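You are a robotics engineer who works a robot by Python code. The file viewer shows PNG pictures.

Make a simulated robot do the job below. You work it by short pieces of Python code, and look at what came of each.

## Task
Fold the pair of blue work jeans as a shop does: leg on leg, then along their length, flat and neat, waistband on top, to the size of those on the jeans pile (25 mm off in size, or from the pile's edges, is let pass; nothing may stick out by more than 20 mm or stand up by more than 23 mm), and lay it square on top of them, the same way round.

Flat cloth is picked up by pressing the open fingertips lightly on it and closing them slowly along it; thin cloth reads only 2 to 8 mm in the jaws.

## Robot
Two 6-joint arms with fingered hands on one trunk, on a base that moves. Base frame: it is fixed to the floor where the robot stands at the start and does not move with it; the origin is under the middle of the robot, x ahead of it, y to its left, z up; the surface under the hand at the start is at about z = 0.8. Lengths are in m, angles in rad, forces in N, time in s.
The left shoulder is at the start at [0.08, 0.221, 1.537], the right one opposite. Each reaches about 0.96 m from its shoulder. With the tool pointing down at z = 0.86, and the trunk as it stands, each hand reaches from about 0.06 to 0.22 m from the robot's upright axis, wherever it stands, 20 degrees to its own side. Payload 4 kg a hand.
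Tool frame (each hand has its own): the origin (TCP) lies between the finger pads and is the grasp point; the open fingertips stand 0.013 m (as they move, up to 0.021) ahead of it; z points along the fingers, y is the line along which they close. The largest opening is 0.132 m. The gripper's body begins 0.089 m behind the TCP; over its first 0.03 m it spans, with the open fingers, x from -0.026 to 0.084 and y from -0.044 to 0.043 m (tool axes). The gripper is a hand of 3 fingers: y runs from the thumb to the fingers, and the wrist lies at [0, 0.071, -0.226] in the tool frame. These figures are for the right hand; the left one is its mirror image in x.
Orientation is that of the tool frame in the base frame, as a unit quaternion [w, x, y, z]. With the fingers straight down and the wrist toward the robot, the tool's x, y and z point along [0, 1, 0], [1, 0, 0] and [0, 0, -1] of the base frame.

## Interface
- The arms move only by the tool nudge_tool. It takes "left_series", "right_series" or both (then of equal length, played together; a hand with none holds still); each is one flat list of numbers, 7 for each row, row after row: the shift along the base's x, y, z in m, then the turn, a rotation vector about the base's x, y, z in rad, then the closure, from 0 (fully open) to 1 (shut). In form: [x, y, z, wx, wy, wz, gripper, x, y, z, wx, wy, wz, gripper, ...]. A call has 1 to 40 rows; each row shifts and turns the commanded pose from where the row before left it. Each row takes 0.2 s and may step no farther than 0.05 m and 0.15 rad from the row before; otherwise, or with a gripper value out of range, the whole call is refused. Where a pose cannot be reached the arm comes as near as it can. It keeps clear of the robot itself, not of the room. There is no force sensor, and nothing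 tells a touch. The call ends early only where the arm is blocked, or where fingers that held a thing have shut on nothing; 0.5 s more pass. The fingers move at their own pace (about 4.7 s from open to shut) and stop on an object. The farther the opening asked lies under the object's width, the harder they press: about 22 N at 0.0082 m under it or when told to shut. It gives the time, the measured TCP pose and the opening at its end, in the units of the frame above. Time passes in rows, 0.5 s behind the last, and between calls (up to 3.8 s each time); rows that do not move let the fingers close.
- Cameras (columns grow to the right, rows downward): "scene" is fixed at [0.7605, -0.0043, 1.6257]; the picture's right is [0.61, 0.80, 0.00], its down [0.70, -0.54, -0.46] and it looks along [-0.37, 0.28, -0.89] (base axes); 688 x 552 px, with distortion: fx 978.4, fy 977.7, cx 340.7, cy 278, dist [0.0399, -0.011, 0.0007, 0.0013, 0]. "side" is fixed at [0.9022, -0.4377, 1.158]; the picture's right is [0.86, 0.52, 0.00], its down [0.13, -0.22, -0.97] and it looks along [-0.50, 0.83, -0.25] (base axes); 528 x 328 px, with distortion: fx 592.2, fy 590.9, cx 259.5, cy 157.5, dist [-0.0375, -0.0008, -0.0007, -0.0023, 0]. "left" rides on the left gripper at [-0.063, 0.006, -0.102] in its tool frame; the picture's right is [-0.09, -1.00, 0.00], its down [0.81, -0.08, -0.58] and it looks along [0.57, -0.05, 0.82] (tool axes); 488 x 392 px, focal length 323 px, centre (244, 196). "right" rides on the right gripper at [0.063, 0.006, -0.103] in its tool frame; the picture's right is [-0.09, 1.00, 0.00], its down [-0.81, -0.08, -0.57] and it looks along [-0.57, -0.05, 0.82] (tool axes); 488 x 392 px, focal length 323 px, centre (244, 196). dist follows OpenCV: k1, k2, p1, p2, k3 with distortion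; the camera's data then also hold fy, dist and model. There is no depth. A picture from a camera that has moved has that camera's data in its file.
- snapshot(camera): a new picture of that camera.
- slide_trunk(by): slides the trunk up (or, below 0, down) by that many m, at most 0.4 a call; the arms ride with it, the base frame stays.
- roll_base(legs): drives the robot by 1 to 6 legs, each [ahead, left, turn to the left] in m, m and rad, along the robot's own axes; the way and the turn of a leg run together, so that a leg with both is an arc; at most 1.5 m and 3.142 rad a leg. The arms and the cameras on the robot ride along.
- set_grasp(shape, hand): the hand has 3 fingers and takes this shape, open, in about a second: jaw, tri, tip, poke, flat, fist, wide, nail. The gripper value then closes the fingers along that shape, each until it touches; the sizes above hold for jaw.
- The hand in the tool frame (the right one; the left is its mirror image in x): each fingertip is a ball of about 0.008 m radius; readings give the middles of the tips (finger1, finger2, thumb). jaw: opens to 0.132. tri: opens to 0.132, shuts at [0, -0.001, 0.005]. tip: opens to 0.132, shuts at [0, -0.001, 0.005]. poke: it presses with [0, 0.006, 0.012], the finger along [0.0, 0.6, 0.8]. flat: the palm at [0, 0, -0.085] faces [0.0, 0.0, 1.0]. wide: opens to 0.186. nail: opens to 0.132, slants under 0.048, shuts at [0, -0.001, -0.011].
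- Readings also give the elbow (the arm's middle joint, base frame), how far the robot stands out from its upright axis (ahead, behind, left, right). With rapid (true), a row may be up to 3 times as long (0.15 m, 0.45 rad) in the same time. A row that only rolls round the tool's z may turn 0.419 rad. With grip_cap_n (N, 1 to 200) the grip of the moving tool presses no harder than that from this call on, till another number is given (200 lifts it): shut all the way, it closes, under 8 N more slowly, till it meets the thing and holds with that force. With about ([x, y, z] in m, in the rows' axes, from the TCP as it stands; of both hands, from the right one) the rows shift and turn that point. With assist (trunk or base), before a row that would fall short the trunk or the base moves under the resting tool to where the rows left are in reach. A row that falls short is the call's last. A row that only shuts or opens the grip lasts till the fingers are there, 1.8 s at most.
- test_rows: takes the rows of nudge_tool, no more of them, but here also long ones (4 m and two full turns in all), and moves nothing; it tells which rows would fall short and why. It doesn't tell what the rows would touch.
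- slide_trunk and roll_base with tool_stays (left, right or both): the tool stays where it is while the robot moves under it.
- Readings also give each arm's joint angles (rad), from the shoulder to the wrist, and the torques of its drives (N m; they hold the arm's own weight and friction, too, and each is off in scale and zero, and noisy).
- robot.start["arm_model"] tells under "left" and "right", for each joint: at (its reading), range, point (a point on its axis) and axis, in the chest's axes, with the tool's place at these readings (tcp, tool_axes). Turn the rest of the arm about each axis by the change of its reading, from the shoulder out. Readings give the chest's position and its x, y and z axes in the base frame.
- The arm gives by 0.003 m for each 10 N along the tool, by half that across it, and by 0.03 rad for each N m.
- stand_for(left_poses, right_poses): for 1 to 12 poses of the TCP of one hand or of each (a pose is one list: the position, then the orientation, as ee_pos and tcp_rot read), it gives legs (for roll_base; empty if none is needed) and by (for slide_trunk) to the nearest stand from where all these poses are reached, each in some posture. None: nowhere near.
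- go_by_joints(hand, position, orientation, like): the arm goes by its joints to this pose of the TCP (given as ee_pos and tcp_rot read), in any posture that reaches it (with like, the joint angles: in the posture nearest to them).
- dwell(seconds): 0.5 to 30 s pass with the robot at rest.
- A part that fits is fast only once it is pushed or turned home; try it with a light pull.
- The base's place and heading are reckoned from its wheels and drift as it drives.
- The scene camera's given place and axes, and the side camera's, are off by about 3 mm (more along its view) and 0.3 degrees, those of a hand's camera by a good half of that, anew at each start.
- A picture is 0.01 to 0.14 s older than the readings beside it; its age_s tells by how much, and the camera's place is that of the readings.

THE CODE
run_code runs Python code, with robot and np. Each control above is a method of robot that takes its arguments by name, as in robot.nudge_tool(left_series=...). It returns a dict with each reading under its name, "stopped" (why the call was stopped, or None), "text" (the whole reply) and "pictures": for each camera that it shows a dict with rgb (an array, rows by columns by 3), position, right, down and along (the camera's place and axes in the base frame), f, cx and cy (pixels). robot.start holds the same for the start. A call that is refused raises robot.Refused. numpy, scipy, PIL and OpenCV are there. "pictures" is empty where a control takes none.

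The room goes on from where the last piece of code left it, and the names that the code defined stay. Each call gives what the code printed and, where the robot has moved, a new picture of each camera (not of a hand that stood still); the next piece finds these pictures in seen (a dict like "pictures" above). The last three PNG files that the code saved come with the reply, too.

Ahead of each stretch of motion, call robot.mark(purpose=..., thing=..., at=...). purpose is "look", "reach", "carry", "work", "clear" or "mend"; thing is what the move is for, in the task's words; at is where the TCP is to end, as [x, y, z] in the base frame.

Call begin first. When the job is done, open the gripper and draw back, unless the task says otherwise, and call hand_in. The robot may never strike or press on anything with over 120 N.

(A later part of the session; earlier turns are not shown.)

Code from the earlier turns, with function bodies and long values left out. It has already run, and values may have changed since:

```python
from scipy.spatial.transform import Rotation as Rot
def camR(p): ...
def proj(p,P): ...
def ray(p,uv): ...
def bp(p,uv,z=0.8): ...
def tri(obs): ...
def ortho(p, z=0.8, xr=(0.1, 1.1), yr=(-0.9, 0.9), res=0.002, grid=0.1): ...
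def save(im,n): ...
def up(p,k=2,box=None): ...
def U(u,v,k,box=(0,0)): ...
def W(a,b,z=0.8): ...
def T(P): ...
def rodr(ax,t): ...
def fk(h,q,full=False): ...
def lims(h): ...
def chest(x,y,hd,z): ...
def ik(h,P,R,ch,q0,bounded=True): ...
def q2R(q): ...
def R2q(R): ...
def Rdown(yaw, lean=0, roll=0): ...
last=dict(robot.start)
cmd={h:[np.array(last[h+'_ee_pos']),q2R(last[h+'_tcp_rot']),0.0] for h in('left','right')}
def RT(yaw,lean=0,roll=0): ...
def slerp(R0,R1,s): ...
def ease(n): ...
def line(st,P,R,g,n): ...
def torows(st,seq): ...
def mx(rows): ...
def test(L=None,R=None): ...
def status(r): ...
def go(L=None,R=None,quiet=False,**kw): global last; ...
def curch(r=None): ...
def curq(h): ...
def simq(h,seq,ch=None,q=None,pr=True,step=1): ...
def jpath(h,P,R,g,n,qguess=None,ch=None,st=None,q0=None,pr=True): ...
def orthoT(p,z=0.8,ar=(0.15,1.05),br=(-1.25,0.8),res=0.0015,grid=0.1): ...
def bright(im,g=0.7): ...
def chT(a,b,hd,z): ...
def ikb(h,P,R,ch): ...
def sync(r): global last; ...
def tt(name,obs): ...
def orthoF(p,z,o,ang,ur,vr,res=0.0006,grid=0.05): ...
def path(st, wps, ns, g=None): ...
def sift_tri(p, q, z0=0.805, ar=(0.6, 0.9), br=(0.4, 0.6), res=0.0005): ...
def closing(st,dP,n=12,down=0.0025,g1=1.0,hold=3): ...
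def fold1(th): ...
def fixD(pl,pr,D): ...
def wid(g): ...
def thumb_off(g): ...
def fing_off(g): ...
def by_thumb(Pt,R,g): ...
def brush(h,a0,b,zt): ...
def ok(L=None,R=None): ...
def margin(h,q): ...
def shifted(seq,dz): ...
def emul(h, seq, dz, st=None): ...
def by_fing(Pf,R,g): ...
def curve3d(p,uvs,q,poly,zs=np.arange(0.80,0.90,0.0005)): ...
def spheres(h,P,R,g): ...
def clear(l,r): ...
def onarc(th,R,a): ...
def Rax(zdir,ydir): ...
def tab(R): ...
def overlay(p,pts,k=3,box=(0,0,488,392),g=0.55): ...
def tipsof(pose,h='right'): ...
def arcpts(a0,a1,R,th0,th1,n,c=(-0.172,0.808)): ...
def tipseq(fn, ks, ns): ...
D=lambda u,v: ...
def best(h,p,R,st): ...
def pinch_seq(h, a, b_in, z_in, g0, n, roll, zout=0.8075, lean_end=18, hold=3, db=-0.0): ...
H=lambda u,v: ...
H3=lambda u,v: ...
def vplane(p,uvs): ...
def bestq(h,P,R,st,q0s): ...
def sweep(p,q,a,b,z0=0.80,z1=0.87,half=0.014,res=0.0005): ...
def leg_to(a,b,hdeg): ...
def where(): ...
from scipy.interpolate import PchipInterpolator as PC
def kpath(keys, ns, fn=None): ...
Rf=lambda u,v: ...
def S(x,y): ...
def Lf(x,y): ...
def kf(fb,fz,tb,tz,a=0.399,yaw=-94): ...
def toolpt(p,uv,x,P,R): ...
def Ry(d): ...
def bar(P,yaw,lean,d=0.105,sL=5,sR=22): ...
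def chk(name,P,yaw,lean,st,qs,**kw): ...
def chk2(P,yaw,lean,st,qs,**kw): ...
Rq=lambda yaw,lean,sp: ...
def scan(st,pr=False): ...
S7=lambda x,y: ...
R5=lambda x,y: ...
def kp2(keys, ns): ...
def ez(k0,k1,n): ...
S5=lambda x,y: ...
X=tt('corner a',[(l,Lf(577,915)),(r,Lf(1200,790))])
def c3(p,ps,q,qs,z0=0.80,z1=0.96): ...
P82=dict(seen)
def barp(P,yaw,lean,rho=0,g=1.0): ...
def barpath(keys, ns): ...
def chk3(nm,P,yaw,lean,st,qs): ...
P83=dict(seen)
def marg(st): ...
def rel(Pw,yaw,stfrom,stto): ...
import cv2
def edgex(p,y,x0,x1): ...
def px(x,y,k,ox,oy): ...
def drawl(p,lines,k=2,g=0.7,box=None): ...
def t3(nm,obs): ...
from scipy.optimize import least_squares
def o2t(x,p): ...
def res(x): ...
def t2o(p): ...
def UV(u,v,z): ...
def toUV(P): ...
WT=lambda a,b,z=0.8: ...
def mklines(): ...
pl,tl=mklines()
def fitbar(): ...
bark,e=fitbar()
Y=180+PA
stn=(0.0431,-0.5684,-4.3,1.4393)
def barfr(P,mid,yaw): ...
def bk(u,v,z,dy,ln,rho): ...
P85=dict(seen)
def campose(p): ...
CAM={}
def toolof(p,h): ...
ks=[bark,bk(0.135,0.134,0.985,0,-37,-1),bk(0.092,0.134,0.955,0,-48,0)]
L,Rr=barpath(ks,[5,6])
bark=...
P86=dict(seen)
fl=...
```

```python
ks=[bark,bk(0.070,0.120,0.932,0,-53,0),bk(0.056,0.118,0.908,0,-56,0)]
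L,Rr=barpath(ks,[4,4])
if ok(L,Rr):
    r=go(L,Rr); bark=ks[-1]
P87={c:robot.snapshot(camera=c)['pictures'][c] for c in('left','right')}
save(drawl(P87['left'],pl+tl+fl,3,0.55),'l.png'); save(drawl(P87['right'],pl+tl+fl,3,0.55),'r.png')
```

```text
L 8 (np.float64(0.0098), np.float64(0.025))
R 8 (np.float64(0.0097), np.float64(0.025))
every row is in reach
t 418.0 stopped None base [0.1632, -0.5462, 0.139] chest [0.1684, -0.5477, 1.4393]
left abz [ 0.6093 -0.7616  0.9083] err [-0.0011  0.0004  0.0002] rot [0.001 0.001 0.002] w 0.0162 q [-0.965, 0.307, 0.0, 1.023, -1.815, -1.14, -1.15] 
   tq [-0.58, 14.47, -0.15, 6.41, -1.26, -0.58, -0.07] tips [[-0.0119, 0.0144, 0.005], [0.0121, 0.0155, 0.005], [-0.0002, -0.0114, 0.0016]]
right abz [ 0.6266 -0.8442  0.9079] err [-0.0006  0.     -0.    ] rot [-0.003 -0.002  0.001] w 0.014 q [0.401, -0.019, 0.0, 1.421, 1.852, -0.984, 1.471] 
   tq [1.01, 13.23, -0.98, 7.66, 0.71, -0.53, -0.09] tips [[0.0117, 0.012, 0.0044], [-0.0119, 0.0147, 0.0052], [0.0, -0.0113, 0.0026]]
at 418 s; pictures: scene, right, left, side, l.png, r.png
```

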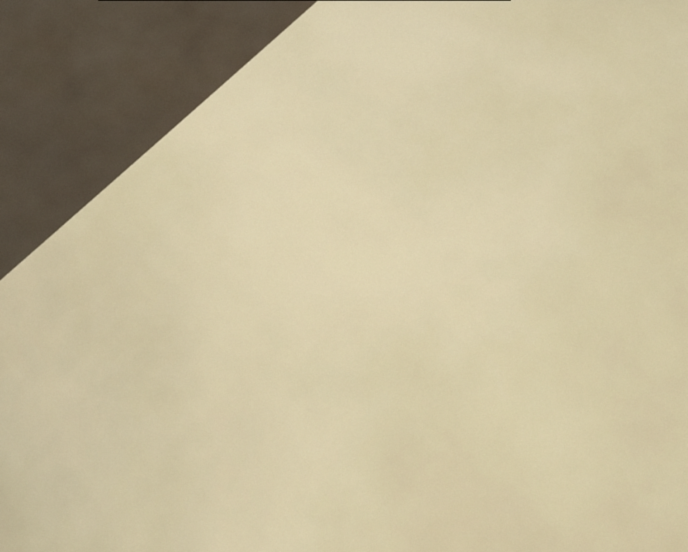

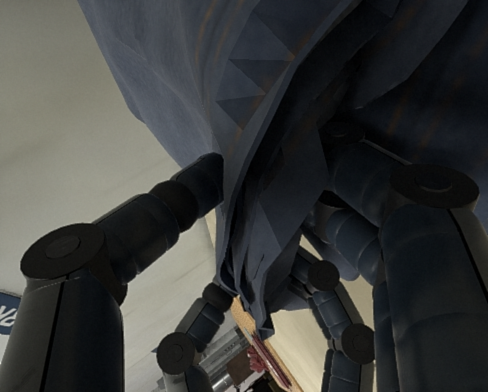

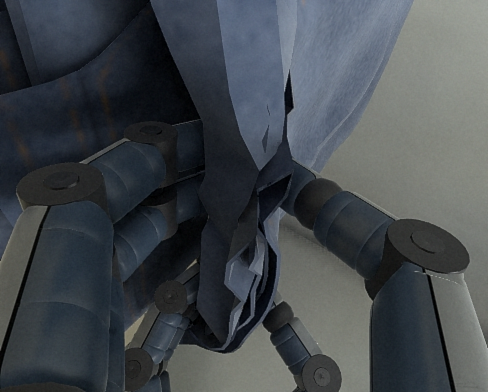

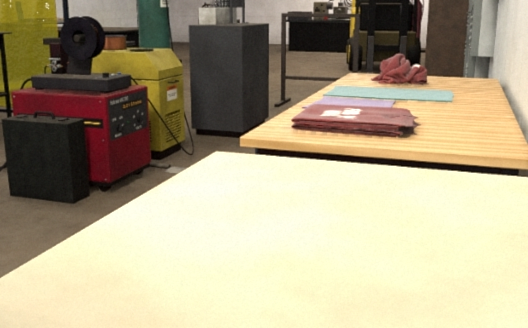

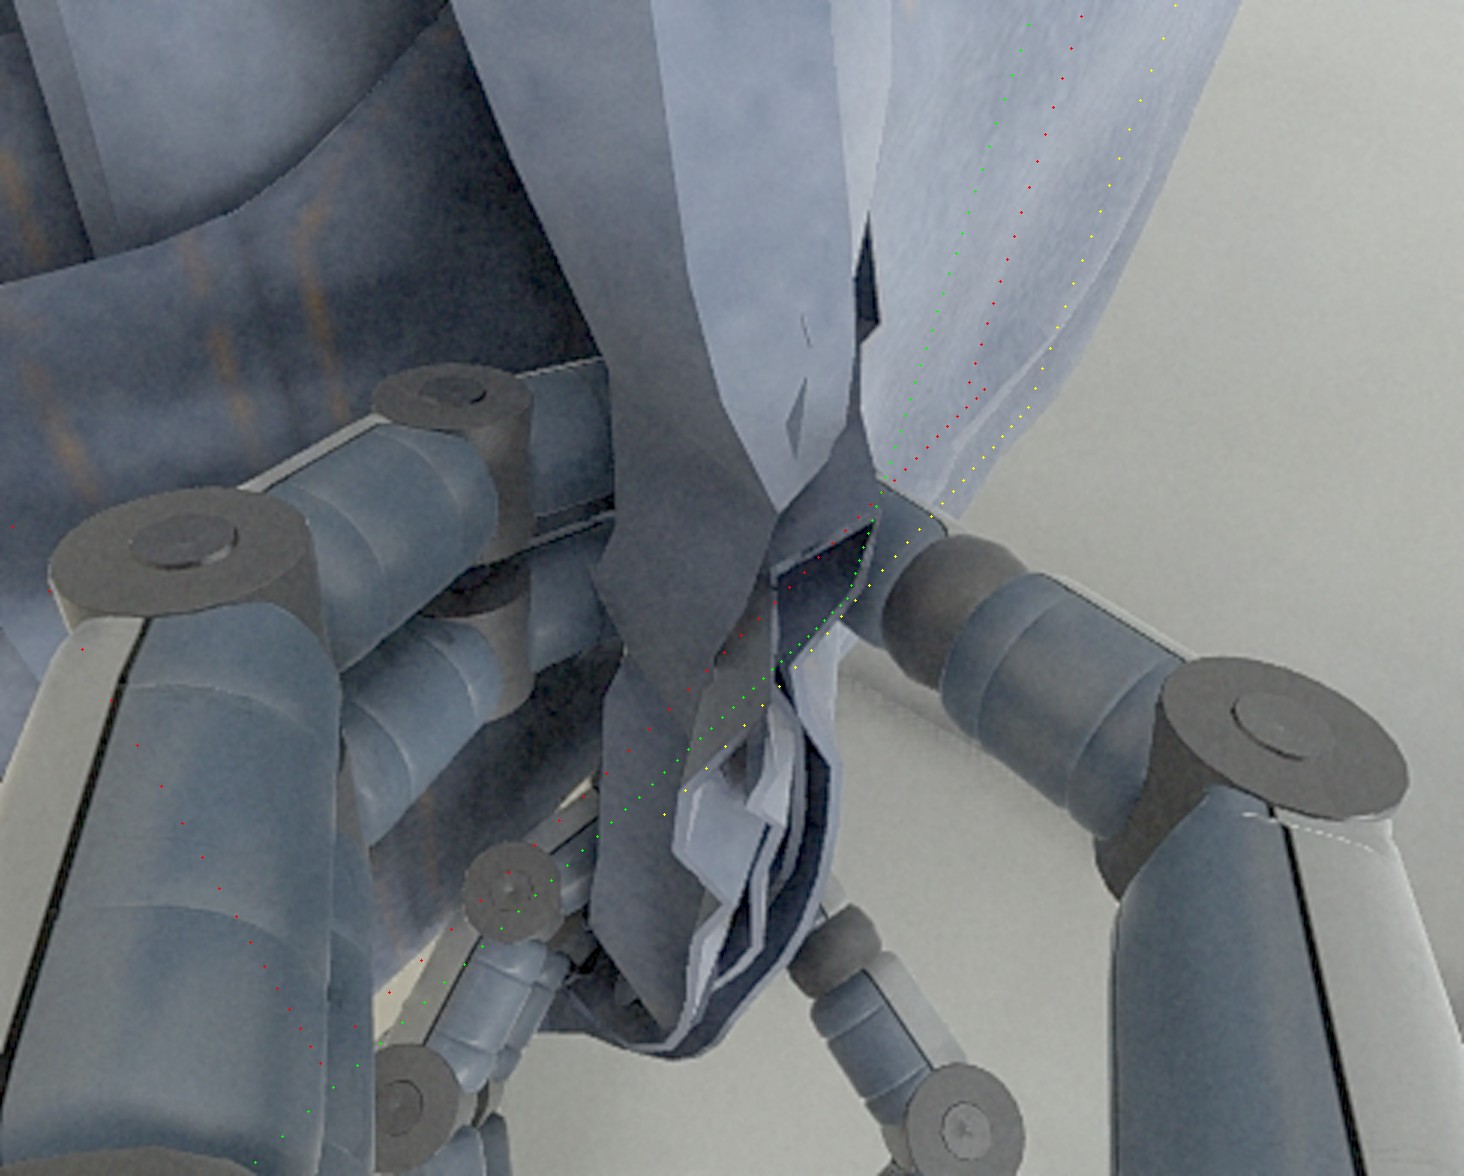

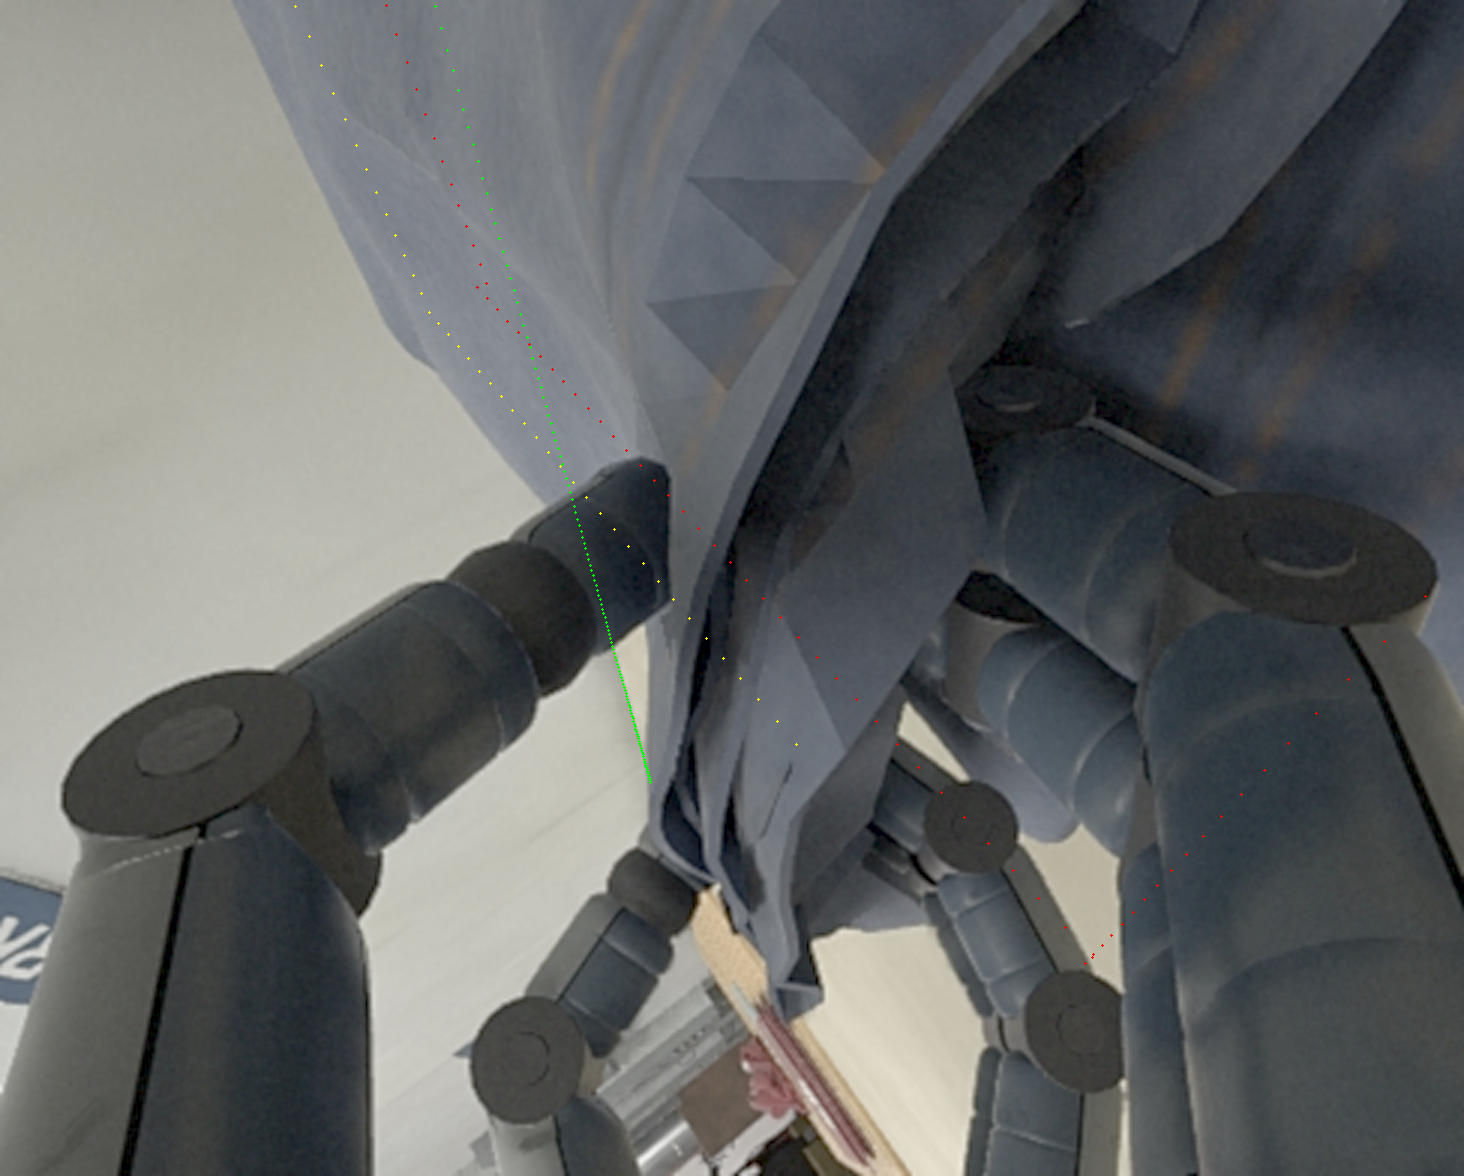

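```python
def uvray(p,xy):
    o=toUV(np.array(p['position'])); e=toUV(np.array(p['position'])+ray(p,np.array(px(*xy,3,0,0)))[0]); return o,e-o
import matplotlib; matplotlib.use('Agg'); import matplotlib.pyplot as plt
fig,ax=plt.subplots(figsize=(11,6))
for nm,p,xy in [('85R',P85['right'],(378,3)),('86R',P86['right'],(317,3)),('87R',P87['right'],(233,3)),('85L',P85['left'],(1040,190)),('86L',P86['left'],(1158,3)),('87L',P87['left'],(1240,3)),('87L ridge',P87['left'],(1140,170)),('87R ridge',P87['right'],(360,130))]:
    o,d=uvray(p,xy); t=np.linspace(0,0.6,2); ax.plot(o[0]+d[0]*t,o[2]+d[2]*t,label=nm+' v=%.3f'%(o[1]+d[1]*(0.35-o[0])/d[0]))
ax.plot([0,0.368,0.368],[0.848,0.848,0.8],'k'); ax.set_xlim(0.15,0.45); ax.set_ylim(0.82,0.95); ax.set_aspect('equal'); ax.grid(); ax.legend(); fig.savefig('m.png')
for a,b in [((478,280),(440,297)),]:
    X,e=tri([(P85['right'],np.array(px(*a,3,0,0))),(P86['right'],np.array(px(*b,3,0,0)))]); print(toUV(X),e)
X,e=tri([(P86['right'],np.array(px(440,297,3,0,0))),(P87['right'],np.array(px(395,335,3,0,0)))]); print(toUV(X),e)
X,e=tri([(P86['right'],np.array(px(465,320,3,0,0))),(P87['right'],np.array(px(435,370,3,0,0)))]); print(toUV(X),e)
```

```text
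Traceback (most recent call last):
  File "code256", line 3, in <module>
    import matplotlib; matplotlib.use('Agg'); import matplotlib.pyplot as plt
    ^^^^^^^^^^^^^^^^^
ModuleNotFoundError: No module named 'matplotlib'
at 418 s; pictures: none, as the robot has not moved
```

```python
us=np.array([0.2,0.25,0.30,0.33,0.35,0.37,0.39])
print(us)
for nm,p,xy in [('85R',P85['right'],(378,3)),('86R',P86['right'],(317,3)),('87R',P87['right'],(233,3)),('85L',P85['left'],(1040,190)),('86L',P86['left'],(1158,3)),('87L',P87['left'],(1240,3)),('87L ridge',P87['left'],(1140,170)),('87R ridge',P87['right'],(360,130))]:
    o,d=uvray(p,xy); t=(us-o[0])/d[0]; print(nm,(o[2]+d[2]*t).round(3),'v',(o[1]+d[1]*t[[0,4]]).round(3))
X,e=tri([(P85['right'],np.array(px(478,280,3,0,0))),(P86['right'],np.array(px(440,297,3,0,0)))]); print(toUV(X),e)
X,e=tri([(P86['right'],np.array(px(440,297,3,0,0))),(P87['right'],np.array(px(395,335,3,0,0)))]); print(toUV(X),e)
X,e=tri([(P86['right'],np.array(px(465,320,3,0,0))),(P87['right'],np.array(px(435,370,3,0,0)))]); print(toUV(X),e)
```

```text
[0.2  0.25 0.3  0.33 0.35 0.37 0.39]
85R [1.036 0.991 0.946 0.919 0.901 0.883 0.865] v [0.024 0.111]
86R [0.939 0.921 0.903 0.892 0.884 0.877 0.87 ] v [0.067 0.13 ]
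87R [0.913 0.906 0.899 0.895 0.892 0.889 0.886] v [0.06  0.117]
85L [1.049 1.001 0.952 0.923 0.904 0.884 0.865] v [0.226 0.154]
86L [0.944 0.925 0.905 0.894 0.886 0.879 0.871] v [0.219 0.188]
87L [0.918 0.91  0.902 0.897 0.893 0.89  0.887] v [0.199 0.172]
87L ridge [0.911 0.902 0.893 0.887 0.883 0.879 0.876] v [0.167 0.117]
87R ridge [0.901 0.891 0.881 0.875 0.871 0.867 0.863] v [0.089 0.168]
[0.3914 0.2539 0.867 ] [array([ 5.8, 12. ]), array([ -2.9, -11.8])]
[0.3134 0.2176 0.897 ] [array([2.7, 4.3]), array([-2.2, -4.1])]
[0.315  0.2374 0.8894] [array([4.8, 6.5]), array([-4.1, -6.3])]
at 418 s; pictures: none, as the robot has not moved
```

```python
def onplane(p,h,xy,xpl,hown=None):
    Pt,Rt=toolof(P87[h],h); o=Rt.T@(np.array(p['position'])-Pt); d=Rt.T@ray(p,np.array(px(*xy,3,0,0)))[0]; t=(xpl-o[0])/d[0]; return (o+t*d).round(4),round(t,3)
print('R distal',onplane(P87['right'],'right',(1015,395),0.021),'mid',onplane(P87['right'],'right',(1302,550),0.022))
print('R from L distal',onplane(P87['left'],'right',(510,887),-0.021),'mid',onplane(P87['left'],'right',(400,1095),-0.022))
print('L distal',onplane(P87['left'],'left',(453,393),-0.021),'mid',onplane(P87['left'],'left',(182,545),-0.022))
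print('R thumb',onplane(P87['right'],'right',(188,740),0.011),onplane(P87['right'],'right',(525,610),0.0))
print(last['left_fingertips'],last['right_fingertips'])
```

```text
R distal (array([ 0.021 ,  0.0308, -0.0117]), np.float64(0.102)) mid (array([ 0.022 ,  0.0436, -0.0435]), np.float64(0.081))
R from L distal (array([-0.021 ,  0.0307, -0.0084]), np.float64(0.168)) mid (array([-0.022 ,  0.0424, -0.0388]), np.float64(0.169))
L distal (array([-0.021 ,  0.0307, -0.0116]), np.float64(0.103)) mid (array([-0.022 ,  0.0427, -0.0433]), np.float64(0.081))
R thumb (array([ 0.011 , -0.0439, -0.0432]), np.float64(0.093)) (array([ 0.    , -0.0233, -0.0128]), np.float64(0.113))
[[-0.0119, 0.0144, 0.005], [0.0121, 0.0155, 0.005], [-0.0002, -0.0114, 0.0016]] [[0.0117, 0.012, 0.0044], [-0.0119, 0.0147, 0.0052], [0.0, -0.0113, 0.0026]]
at 418 s; pictures: none, as the robot has not moved
```

```python
ks=[bark,bk(0.049,0.126,0.896,0,-57,0),bk(0.044,0.134,0.886,0,-58,0)]
L,Rr=barpath(ks,[3,3])
if ok(L,Rr):
    r=go(L,Rr); bark=ks[-1]
P88={c:robot.snapshot(camera=c)['pictures'][c] for c in('left','right')}
save(drawl(P88['left'],pl+tl+fl,3,0.55),'l.png'); save(drawl(P88['right'],pl+tl+fl,3,0.55),'r.png')
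```

```text
L 6 (np.float64(0.0056), np.float64(0.006))
R 6 (np.float64(0.0056), np.float64(0.006))
every row is in reach
t 419.8 stopped None base [0.1632, -0.5462, 0.139] chest [0.168, -0.548, 1.4393]
left abz [ 0.5955 -0.7483  0.8868] err [-0.0002  0.0001  0.0008] rot [ 0.001 -0.002  0.002] w 0.0162 q [-0.979, 0.283, 0.0, 0.963, -1.88, -1.189, -1.056] 
   tq [-0.66, 11.91, -0.15, 5.6, -0.96, -0.85, -0.21] tips [[-0.0119, 0.0144, 0.005], [0.0121, 0.0155, 0.005], [-0.0002, -0.0114, 0.0016]]
right abz [ 0.6116 -0.8311  0.8869] err [-0.0009 -0.0004  0.0009] rot [-0.004  0.004 -0.001] w 0.014 q [0.387, -0.052, 0.0, 1.372, 1.939, -1.009, 1.347] 
   tq [-0.06, 10.81, 0.64, 7.89, 0.69, -0.71, -0.09] tips [[0.0117, 0.012, 0.0044], [-0.0119, 0.0147, 0.0052], [0.0, -0.0113, 0.0026]]
at 420 s; pictures: scene, right, left, side, l.png, r.png
```

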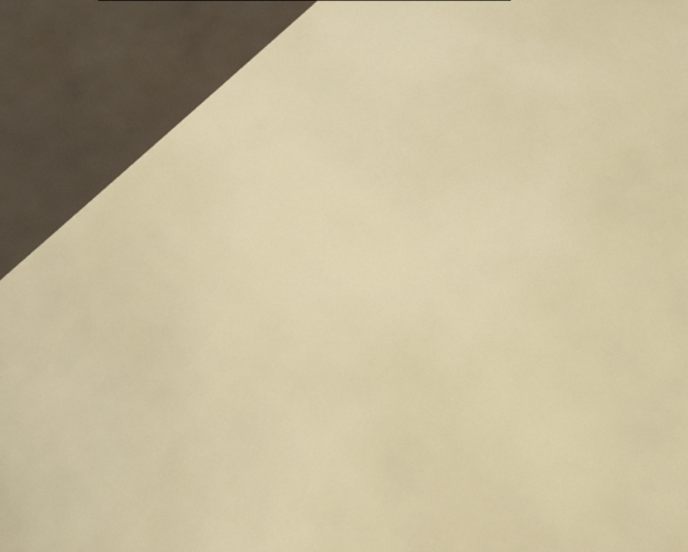

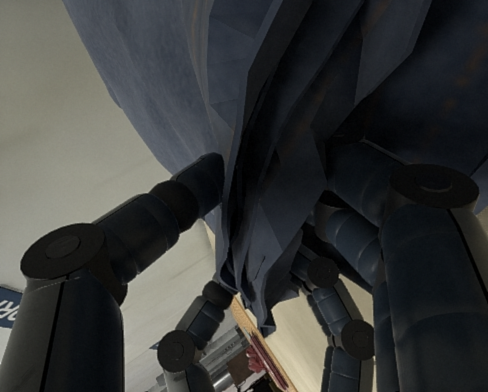

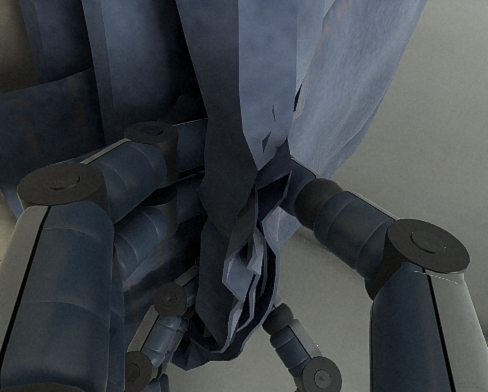

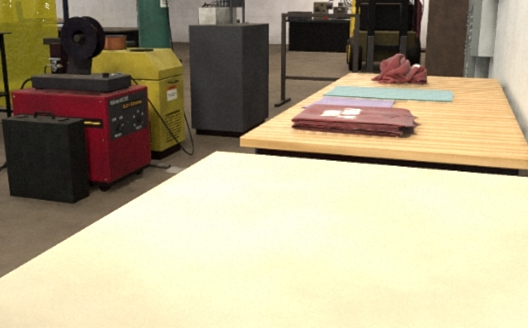

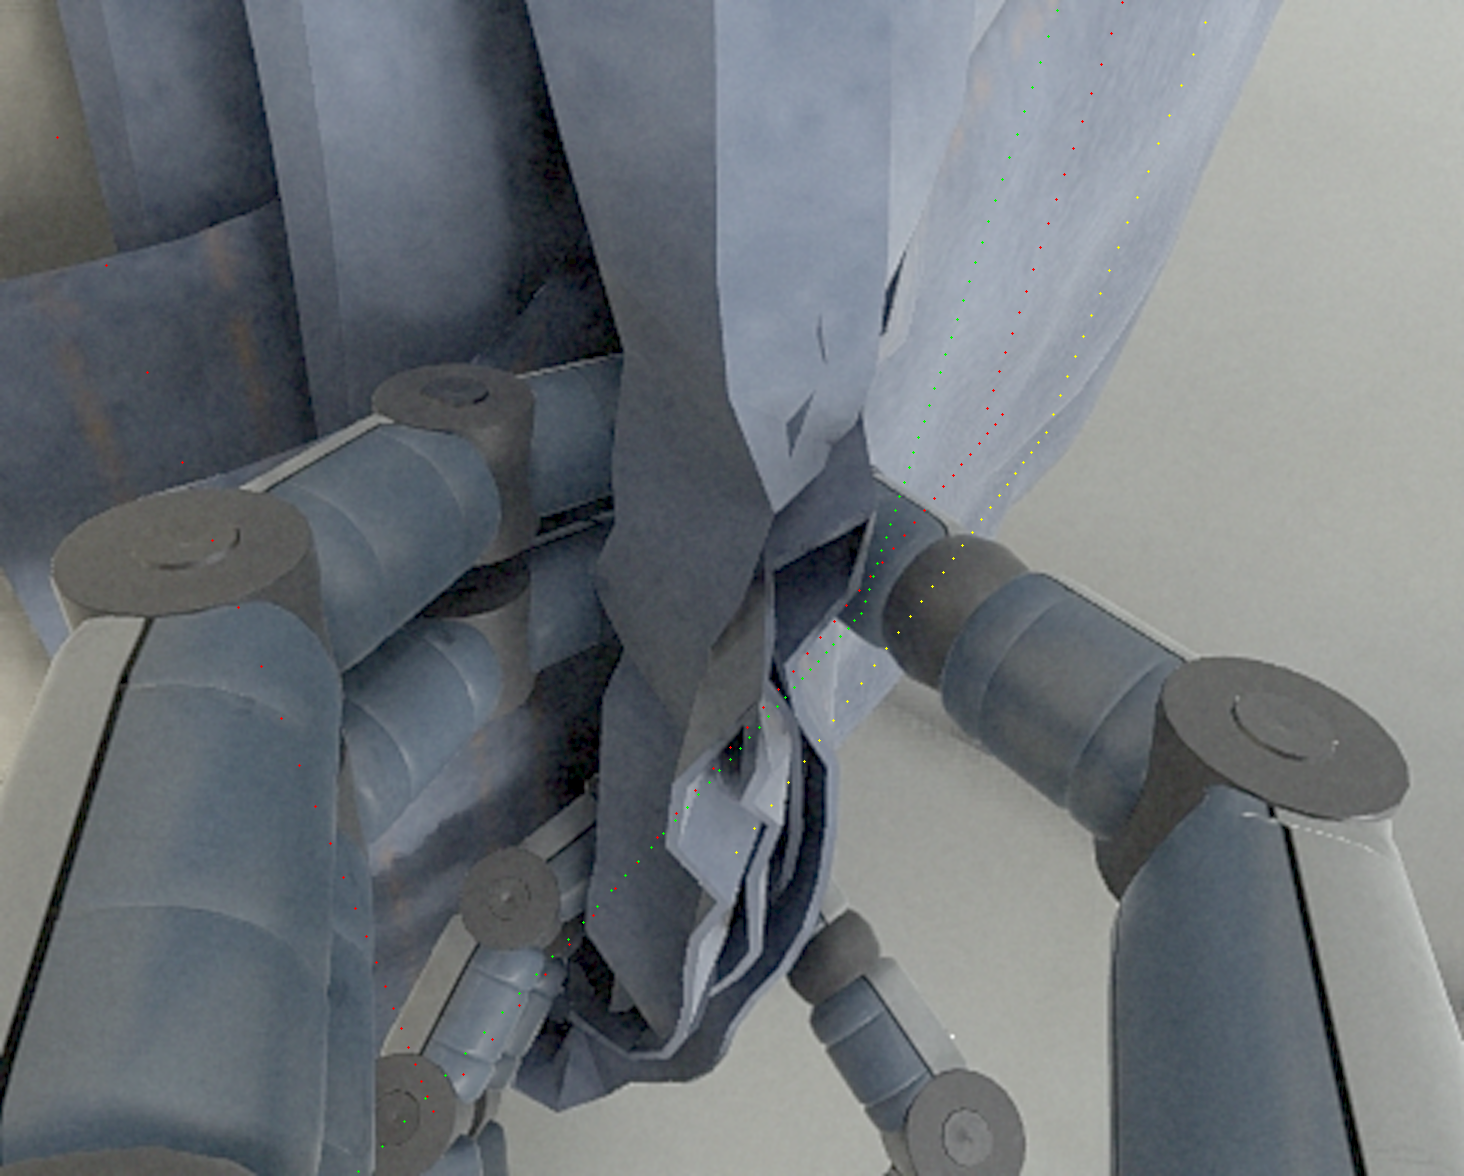

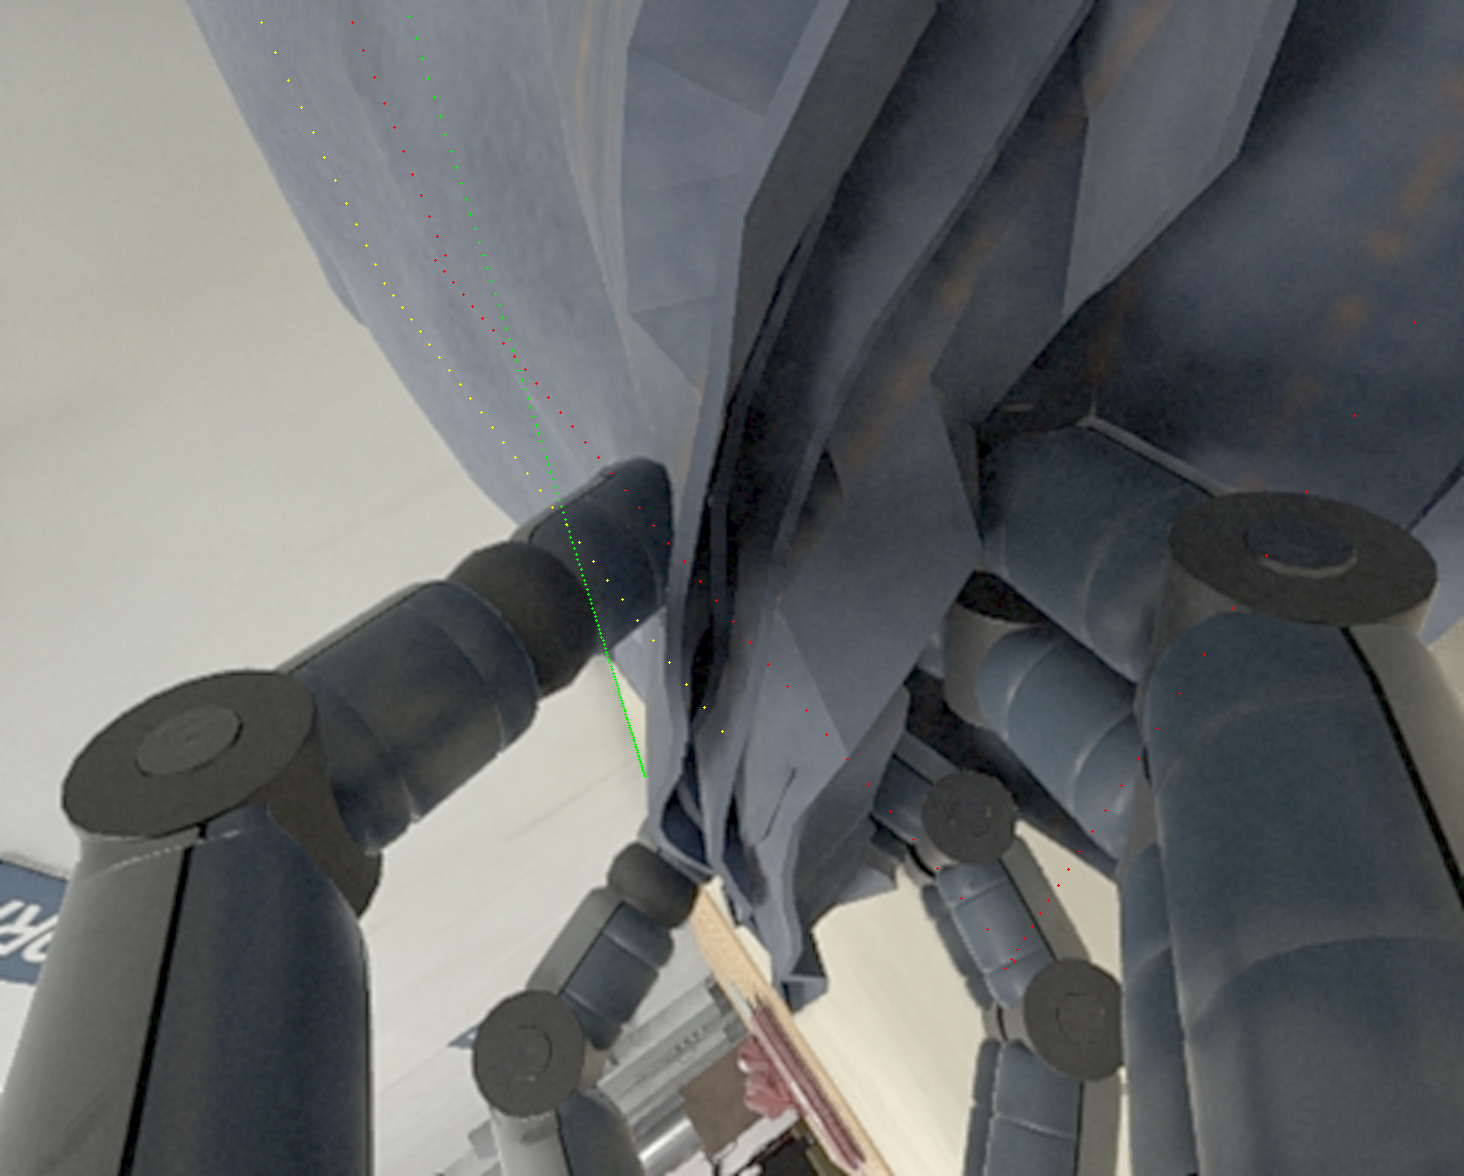

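```python
us=np.array([0.15,0.2,0.25,0.30,0.33,0.35,0.37,0.39])
print(us)
for nm,p,xy in [('88R',P88['right'],(188,3)),('88R c',P88['right'],(335,290)),('88R c2',P88['right'],(365,325)),('88R e',P88['right'],(480,490)),('88L',P88['left'],(1283,3)),('88L2',P88['left'],(1140,310)),('88L c',P88['left'],(1065,455)),('88L e',P88['left'],(1005,520)),('88L e2',P88['left'],(860,720)),('88L wb corner',P88['left'],(557,1110))]:
    o,d=uvray(p,xy); t=(us-o[0])/d[0]; print(nm,'z',(o[2]+d[2]*t).round(3),'v',(o[1]+d[1]*t).round(3))
o,d=uvray(P88['left'],(557,1110))
for v in (0.02,0,-0.02): print(o+d*(v-o[1])/d[1])
o,d=uvray(P88['right'],(895,885))
for v in (0.26,0.28): print(o+d*(v-o[1])/d[1])
for a,b in [((395,335),(345,305)),((435,370),(365,325))]:
    X,e=tri([(P87['right'],np.array(px(*a,3,0,0))),(P88['right'],np.array(px(*b,3,0,0)))]); print(toUV(X),e)
```

```text
[0.15 0.2  0.25 0.3  0.33 0.35 0.37 0.39]
88R z [0.907 0.903 0.899 0.895 0.892 0.891 0.889 0.888] v [0.059 0.077 0.096 0.114 0.125 0.132 0.139 0.147]
88R c z [0.907 0.903 0.899 0.896 0.893 0.892 0.89  0.889] v [0.11  0.144 0.177 0.21  0.23  0.243 0.257 0.27 ]
88R c2 z [0.905 0.901 0.896 0.892 0.889 0.888 0.886 0.884] v [0.12  0.156 0.192 0.228 0.25  0.264 0.278 0.293]
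88R e z [0.899 0.892 0.886 0.88  0.876 0.873 0.871 0.868] v [0.176 0.228 0.281 0.333 0.365 0.385 0.406 0.427]
88L z [0.912 0.907 0.903 0.898 0.895 0.893 0.891 0.89 ] v [0.223 0.214 0.205 0.196 0.191 0.188 0.184 0.18 ]
88L2 z [0.91  0.905 0.9   0.895 0.892 0.89  0.888 0.886] v [0.171 0.148 0.126 0.103 0.089 0.08  0.071 0.062]
88L c z [0.908 0.902 0.896 0.891 0.887 0.885 0.883 0.88 ] v [ 0.135  0.103  0.071  0.039  0.019  0.006 -0.006 -0.019]
88L e z [0.901 0.893 0.886 0.878 0.873 0.87  0.867 0.864] v [ 0.113  0.075  0.036 -0.002 -0.025 -0.04  -0.055 -0.071]
88L e2 z [0.881 0.869 0.856 0.843 0.835 0.83  0.825 0.82 ] v [ 0.02  -0.043 -0.106 -0.169 -0.206 -0.232 -0.257 -0.282]
88L wb corner z [0.731 0.678 0.625 0.572 0.54  0.519 0.498 0.477] v [-0.634 -0.872 -1.109 -1.347 -1.489 -1.584 -1.679 -1.774]
[0.0124 0.02   0.8765]
[0.0166 0.     0.872 ]
[ 0.0208 -0.02    0.8676]
[0.0321 0.26   0.8584]
[0.0362 0.28   0.8538]
[0.3526 0.2533 0.891 ] [array([ 0. , -0.1]), array([-0. ,  0.1])]
[0.2544 0.1967 0.8972] [array([ 0.6, -1.7]), array([-0.6,  1.7])]
at 420 s; pictures: none, as the robot has not moved
```

```python
Pl,Rl,_=cmd['left']; tip0=Pl+Rl@fing_off(0.875); print(toUV(tip0))
# hand's own yaw/lean/splay
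def ylsp(R,x0):
    s=least_squares(lambda k: Rot.from_matrix(Rq(*k)@R.T).as_rotvec(),x0); return s.x
kl=ylsp(Rl,[Y,-58,10]); kr=ylsp(cmd['right'][1],[Y,-58,-21]); print(kl,kr)
def tp(keys,ns,fn=by_fing):
    # keys: (u,v,z,yaw,lean,splay,g) of a tip (or the TCP, fn None)
    ts=np.r_[0,np.cumsum(ns)]; f=PC(ts,np.array(keys,float)); out=[]
    for k in f(np.arange(1,ts[-1]+1)):
        P=UV(*k[:3]); R=Rq(*k[3:6]); g=float(np.clip(k[6],0,1)); out.append(fn(P,R,g) if fn else (P,R,g))
    return out
t0=toUV(tip0)
L1=tp([(*t0,*kl,0.90),(t0[0]-0.002,t0[1],0.867,kl[0],-52,kl[2],0.70),(t0[0]-0.02,t0[1],0.863,kl[0],-46,kl[2],0.55),(-0.022,t0[1]+0.003,0.860,kl[0],-45,kl[2],0.45)],[5,4,4])
e=toUV(L1[-1][0]); print(e)
L2=tp([(*e,kl[0],-45,kl[2],0.45),(e[0]-0.02,e[1]+0.035,0.97,Y,-38,8,0.3),(0.05,0.25,1.10,Y,-22,0,0.1),(0.15,0.245,1.19,Y,-8,-10,0.0)],[4,5,5],None)
L=L1+L2
ok(L,None)
q=np.array([-0.979,0.283,0.963,-1.88,-1.189,-1.056]); Q=[]
for x in L: q,er=ik('left',x[0],x[1],chT(*stn),q); Q.append(q)
Q=np.array(Q); print(Q.min(0).round(2),Q.max(0).round(2),np.abs(np.diff(Q,axis=0)).max(0).round(2))
print([round(float(np.min(clear(x,cmd['right']))),3) for x in L])
def campred(h,P,R):
    p=dict(P88[h]); o=P+R@CAM[h][0]; Rc=R@CAM[h][1]; p.update(position=o,right=Rc[:,0],down=Rc[:,1],along=Rc[:,2]); return p
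cs=np.array([UV(-0.02,-0.02,0.87),UV(0.39,-0.02,0.87),UV(0.39,0.29,0.87),UV(-0.02,0.29,0.87)])
pp=campred('left',*L[-1][:2]); print(toUV(pp['position']),proj(pp,cs).round(0))
```

```text
[0.0388 0.1751 0.8697]
[190.3989 -58.      10.    ] [190.3989 -58.     -21.    ]
[0.0058 0.1789 0.8948]
L 27 (np.float64(0.0332), np.float64(0.069))
every row is in reach
[-1.03  0.1   0.97 -1.85 -1.7  -2.65] [-0.6   0.8   1.9  -0.71 -1.07 -1.07] [0.06 0.1  0.13 0.09 0.07 0.14]
[0.017, 0.018, 0.019, 0.02, 0.021, 0.023, 0.025, 0.026, 0.026, 0.026, 0.026, 0.027, 0.03, 0.049, 0.068, 0.085, 0.085, 0.092, 0.105, 0.123, 0.144, 0.163, 0.181, 0.201, 0.221, 0.24, 0.258]
[0.1281 0.2895 1.3002] [[ 84. 257.]
 [338. 253.]
 [388.  59.]
 [ 51.  26.]]
at 420 s; pictures: scene, side
```

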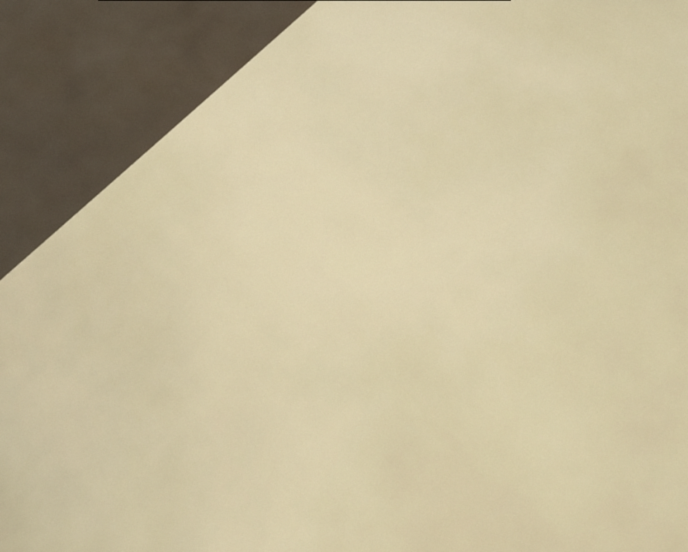

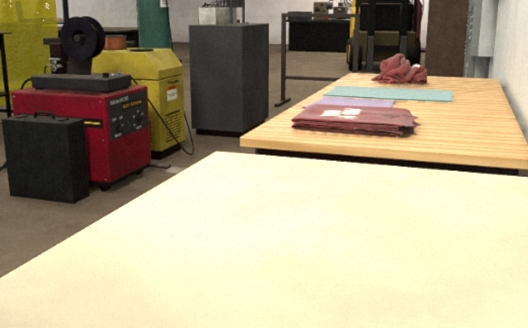

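```python
robot.mark(purpose="clear",thing="folded blue work jeans",at=[float(x) for x in L1[-1][0]])
r=go(L1,None)
P89={c:robot.snapshot(camera=c)['pictures'][c] for c in('left','right')}
save(drawl(P89['left'],pl+tl,3,0.55),'l.png'); save(drawl(P89['right'],pl+tl,2,0.55),'r.png')
```

```text
t 422.9 stopped None base [0.1632, -0.5462, 0.139] chest [0.1674, -0.5479, 1.4393]
left abz [ 0.5577 -0.7516  0.8949] err [-0.0008  0.0007  0.0001] rot [ 0.002 -0.001  0.002] w 0.0742 q [-1.018, 0.192, 0.0, 1.267, -1.539, -1.136, -1.36] 
   tq [-1.1, 11.06, 0.02, 6.91, -0.95, -0.33, -0.18] tips [[-0.0119, 0.0463, 0.0058], [0.012, 0.044, 0.0055], [0.0004, -0.0455, 0.0055]]
right abz [ 0.6115 -0.8309  0.887 ] err [-0.001  -0.0003  0.001 ] rot [-0.004  0.004 -0.001] w 0.014 q [0.387, -0.051, 0.0, 1.37, 1.939, -1.007, 1.349] 
   tq [-0.87, 11.8, -0.81, 7.54, 0.54, -0.66, -0.07] tips [[0.0117, 0.012, 0.0044], [-0.0119, 0.0147, 0.0052], [0.0, -0.0113, 0.0026]]
at 423 s; pictures: scene, left, side, l.png, r.png
```

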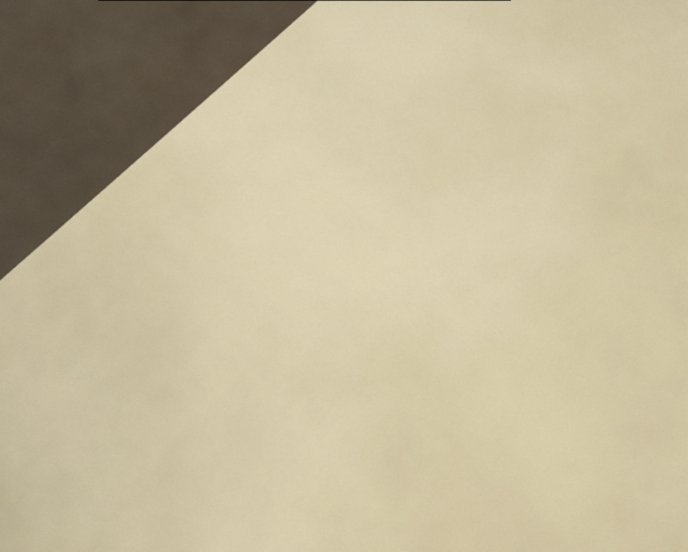

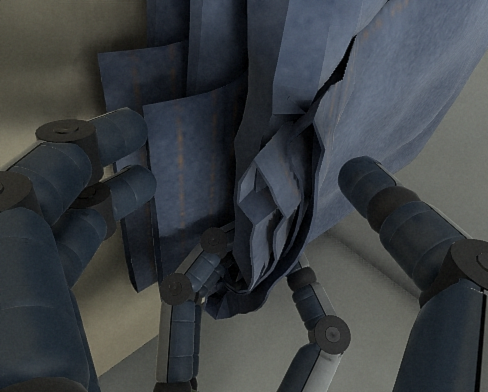

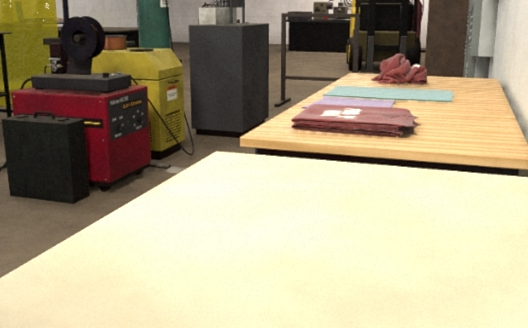

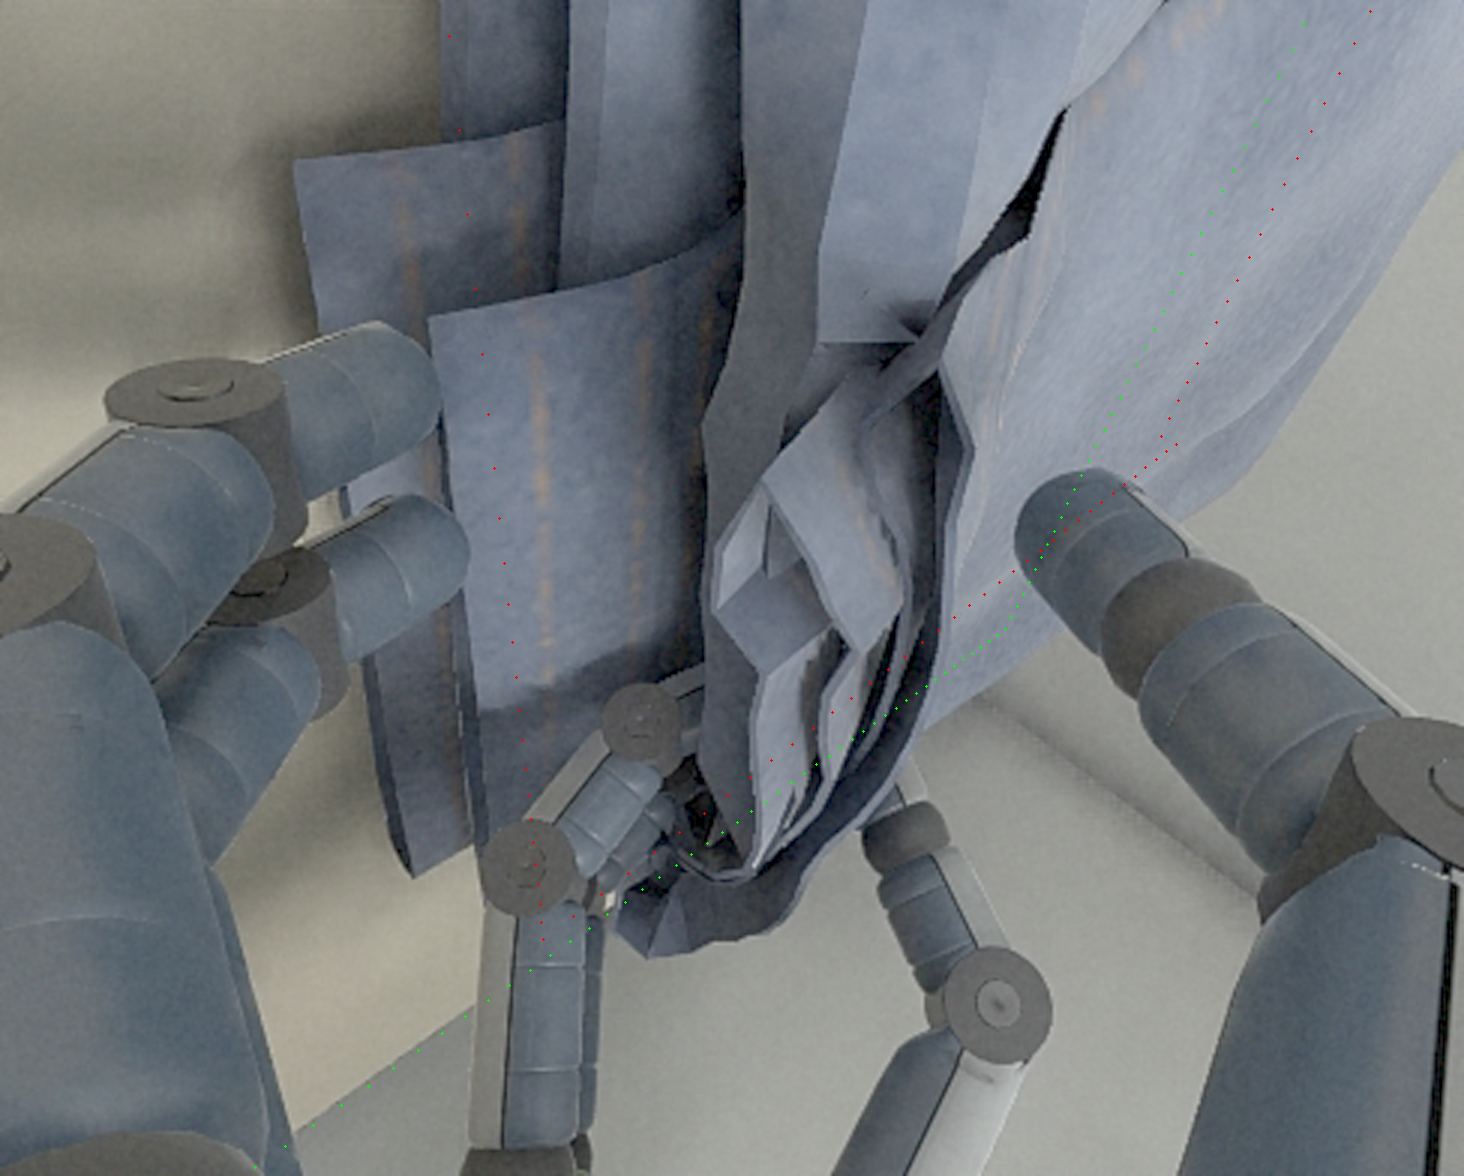

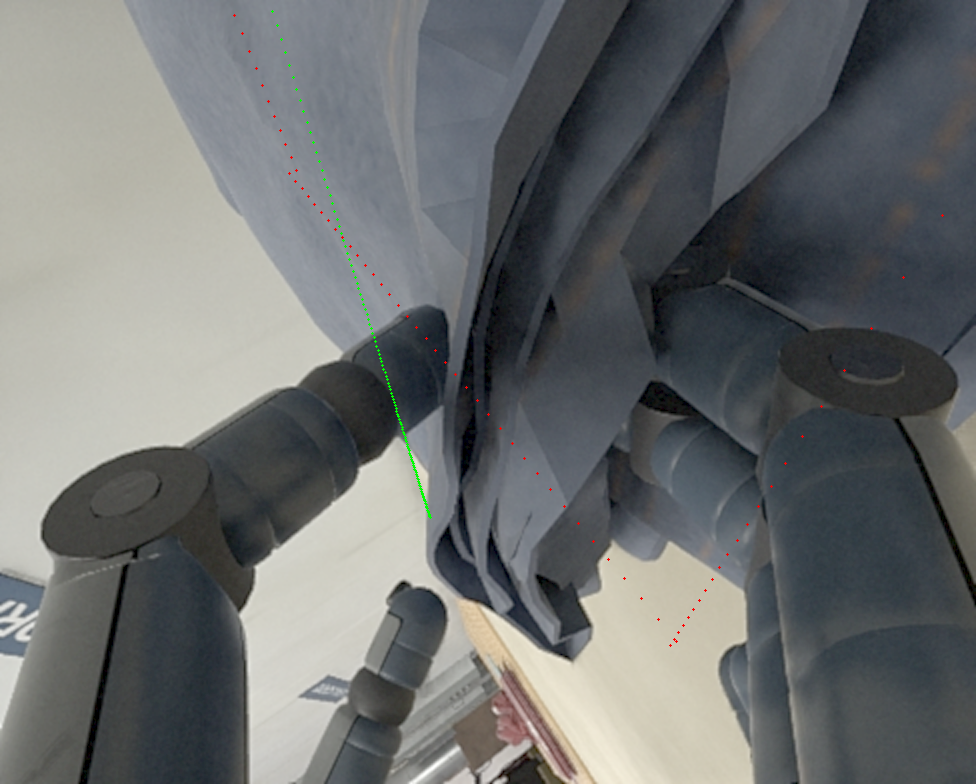

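```python
L2=tp([(*e,kl[0],-45,kl[2],0.45),(e[0]-0.015,e[1]+0.03,0.97,Y,-38,8,0.3),(0.05,0.24,1.10,Y,-20,0,0.1),(0.14,0.245,1.19,Y,-4,-10,0.0)],[4,5,5],None)
robot.mark(purpose="look",thing="folded jeans on the jeans pile",at=[float(x) for x in L2[-1][0]])
if ok(L2,None): r=go(L2,None)
P90={c:robot.snapshot(camera=c)['pictures'][c] for c in('left',)}
save(drawl(P90['left'],pl+tl,3,0.6),'l.png')
```

```text
L 14 (np.float64(0.0323), np.float64(0.077))
every row is in reach
t 426.4 stopped None base [0.1632, -0.5462, 0.139] chest [0.1688, -0.5478, 1.4393]
left abz [ 0.6776 -0.6628  1.1911] err [-0.001   0.0003  0.0011] rot [-0.002  0.006 -0.001] w 0.1318 q [-0.592, 0.819, 0.0, 1.478, -0.667, -1.775, -2.672] 
   tq [-1.0, 20.16, -0.03, 5.66, -0.6, 0.35, -0.12] tips [[-0.012, 0.074, 0.0051], [0.0123, 0.0748, 0.0041], [-0.0001, -0.0751, 0.0037]]
right abz [ 0.6115 -0.8306  0.8867] err [-0.001   0.      0.0007] rot [-0.004  0.004 -0.001] w 0.014 q [0.387, -0.054, 0.0, 1.374, 1.939, -1.009, 1.349] 
   tq [0.38, 11.97, 0.0, 7.98, 0.67, -0.65, -0.03] tips [[0.0117, 0.012, 0.0044], [-0.0119, 0.0147, 0.0052], [0.0, -0.0113, 0.0026]]
at 426 s; pictures: scene, left, side, l.png
```

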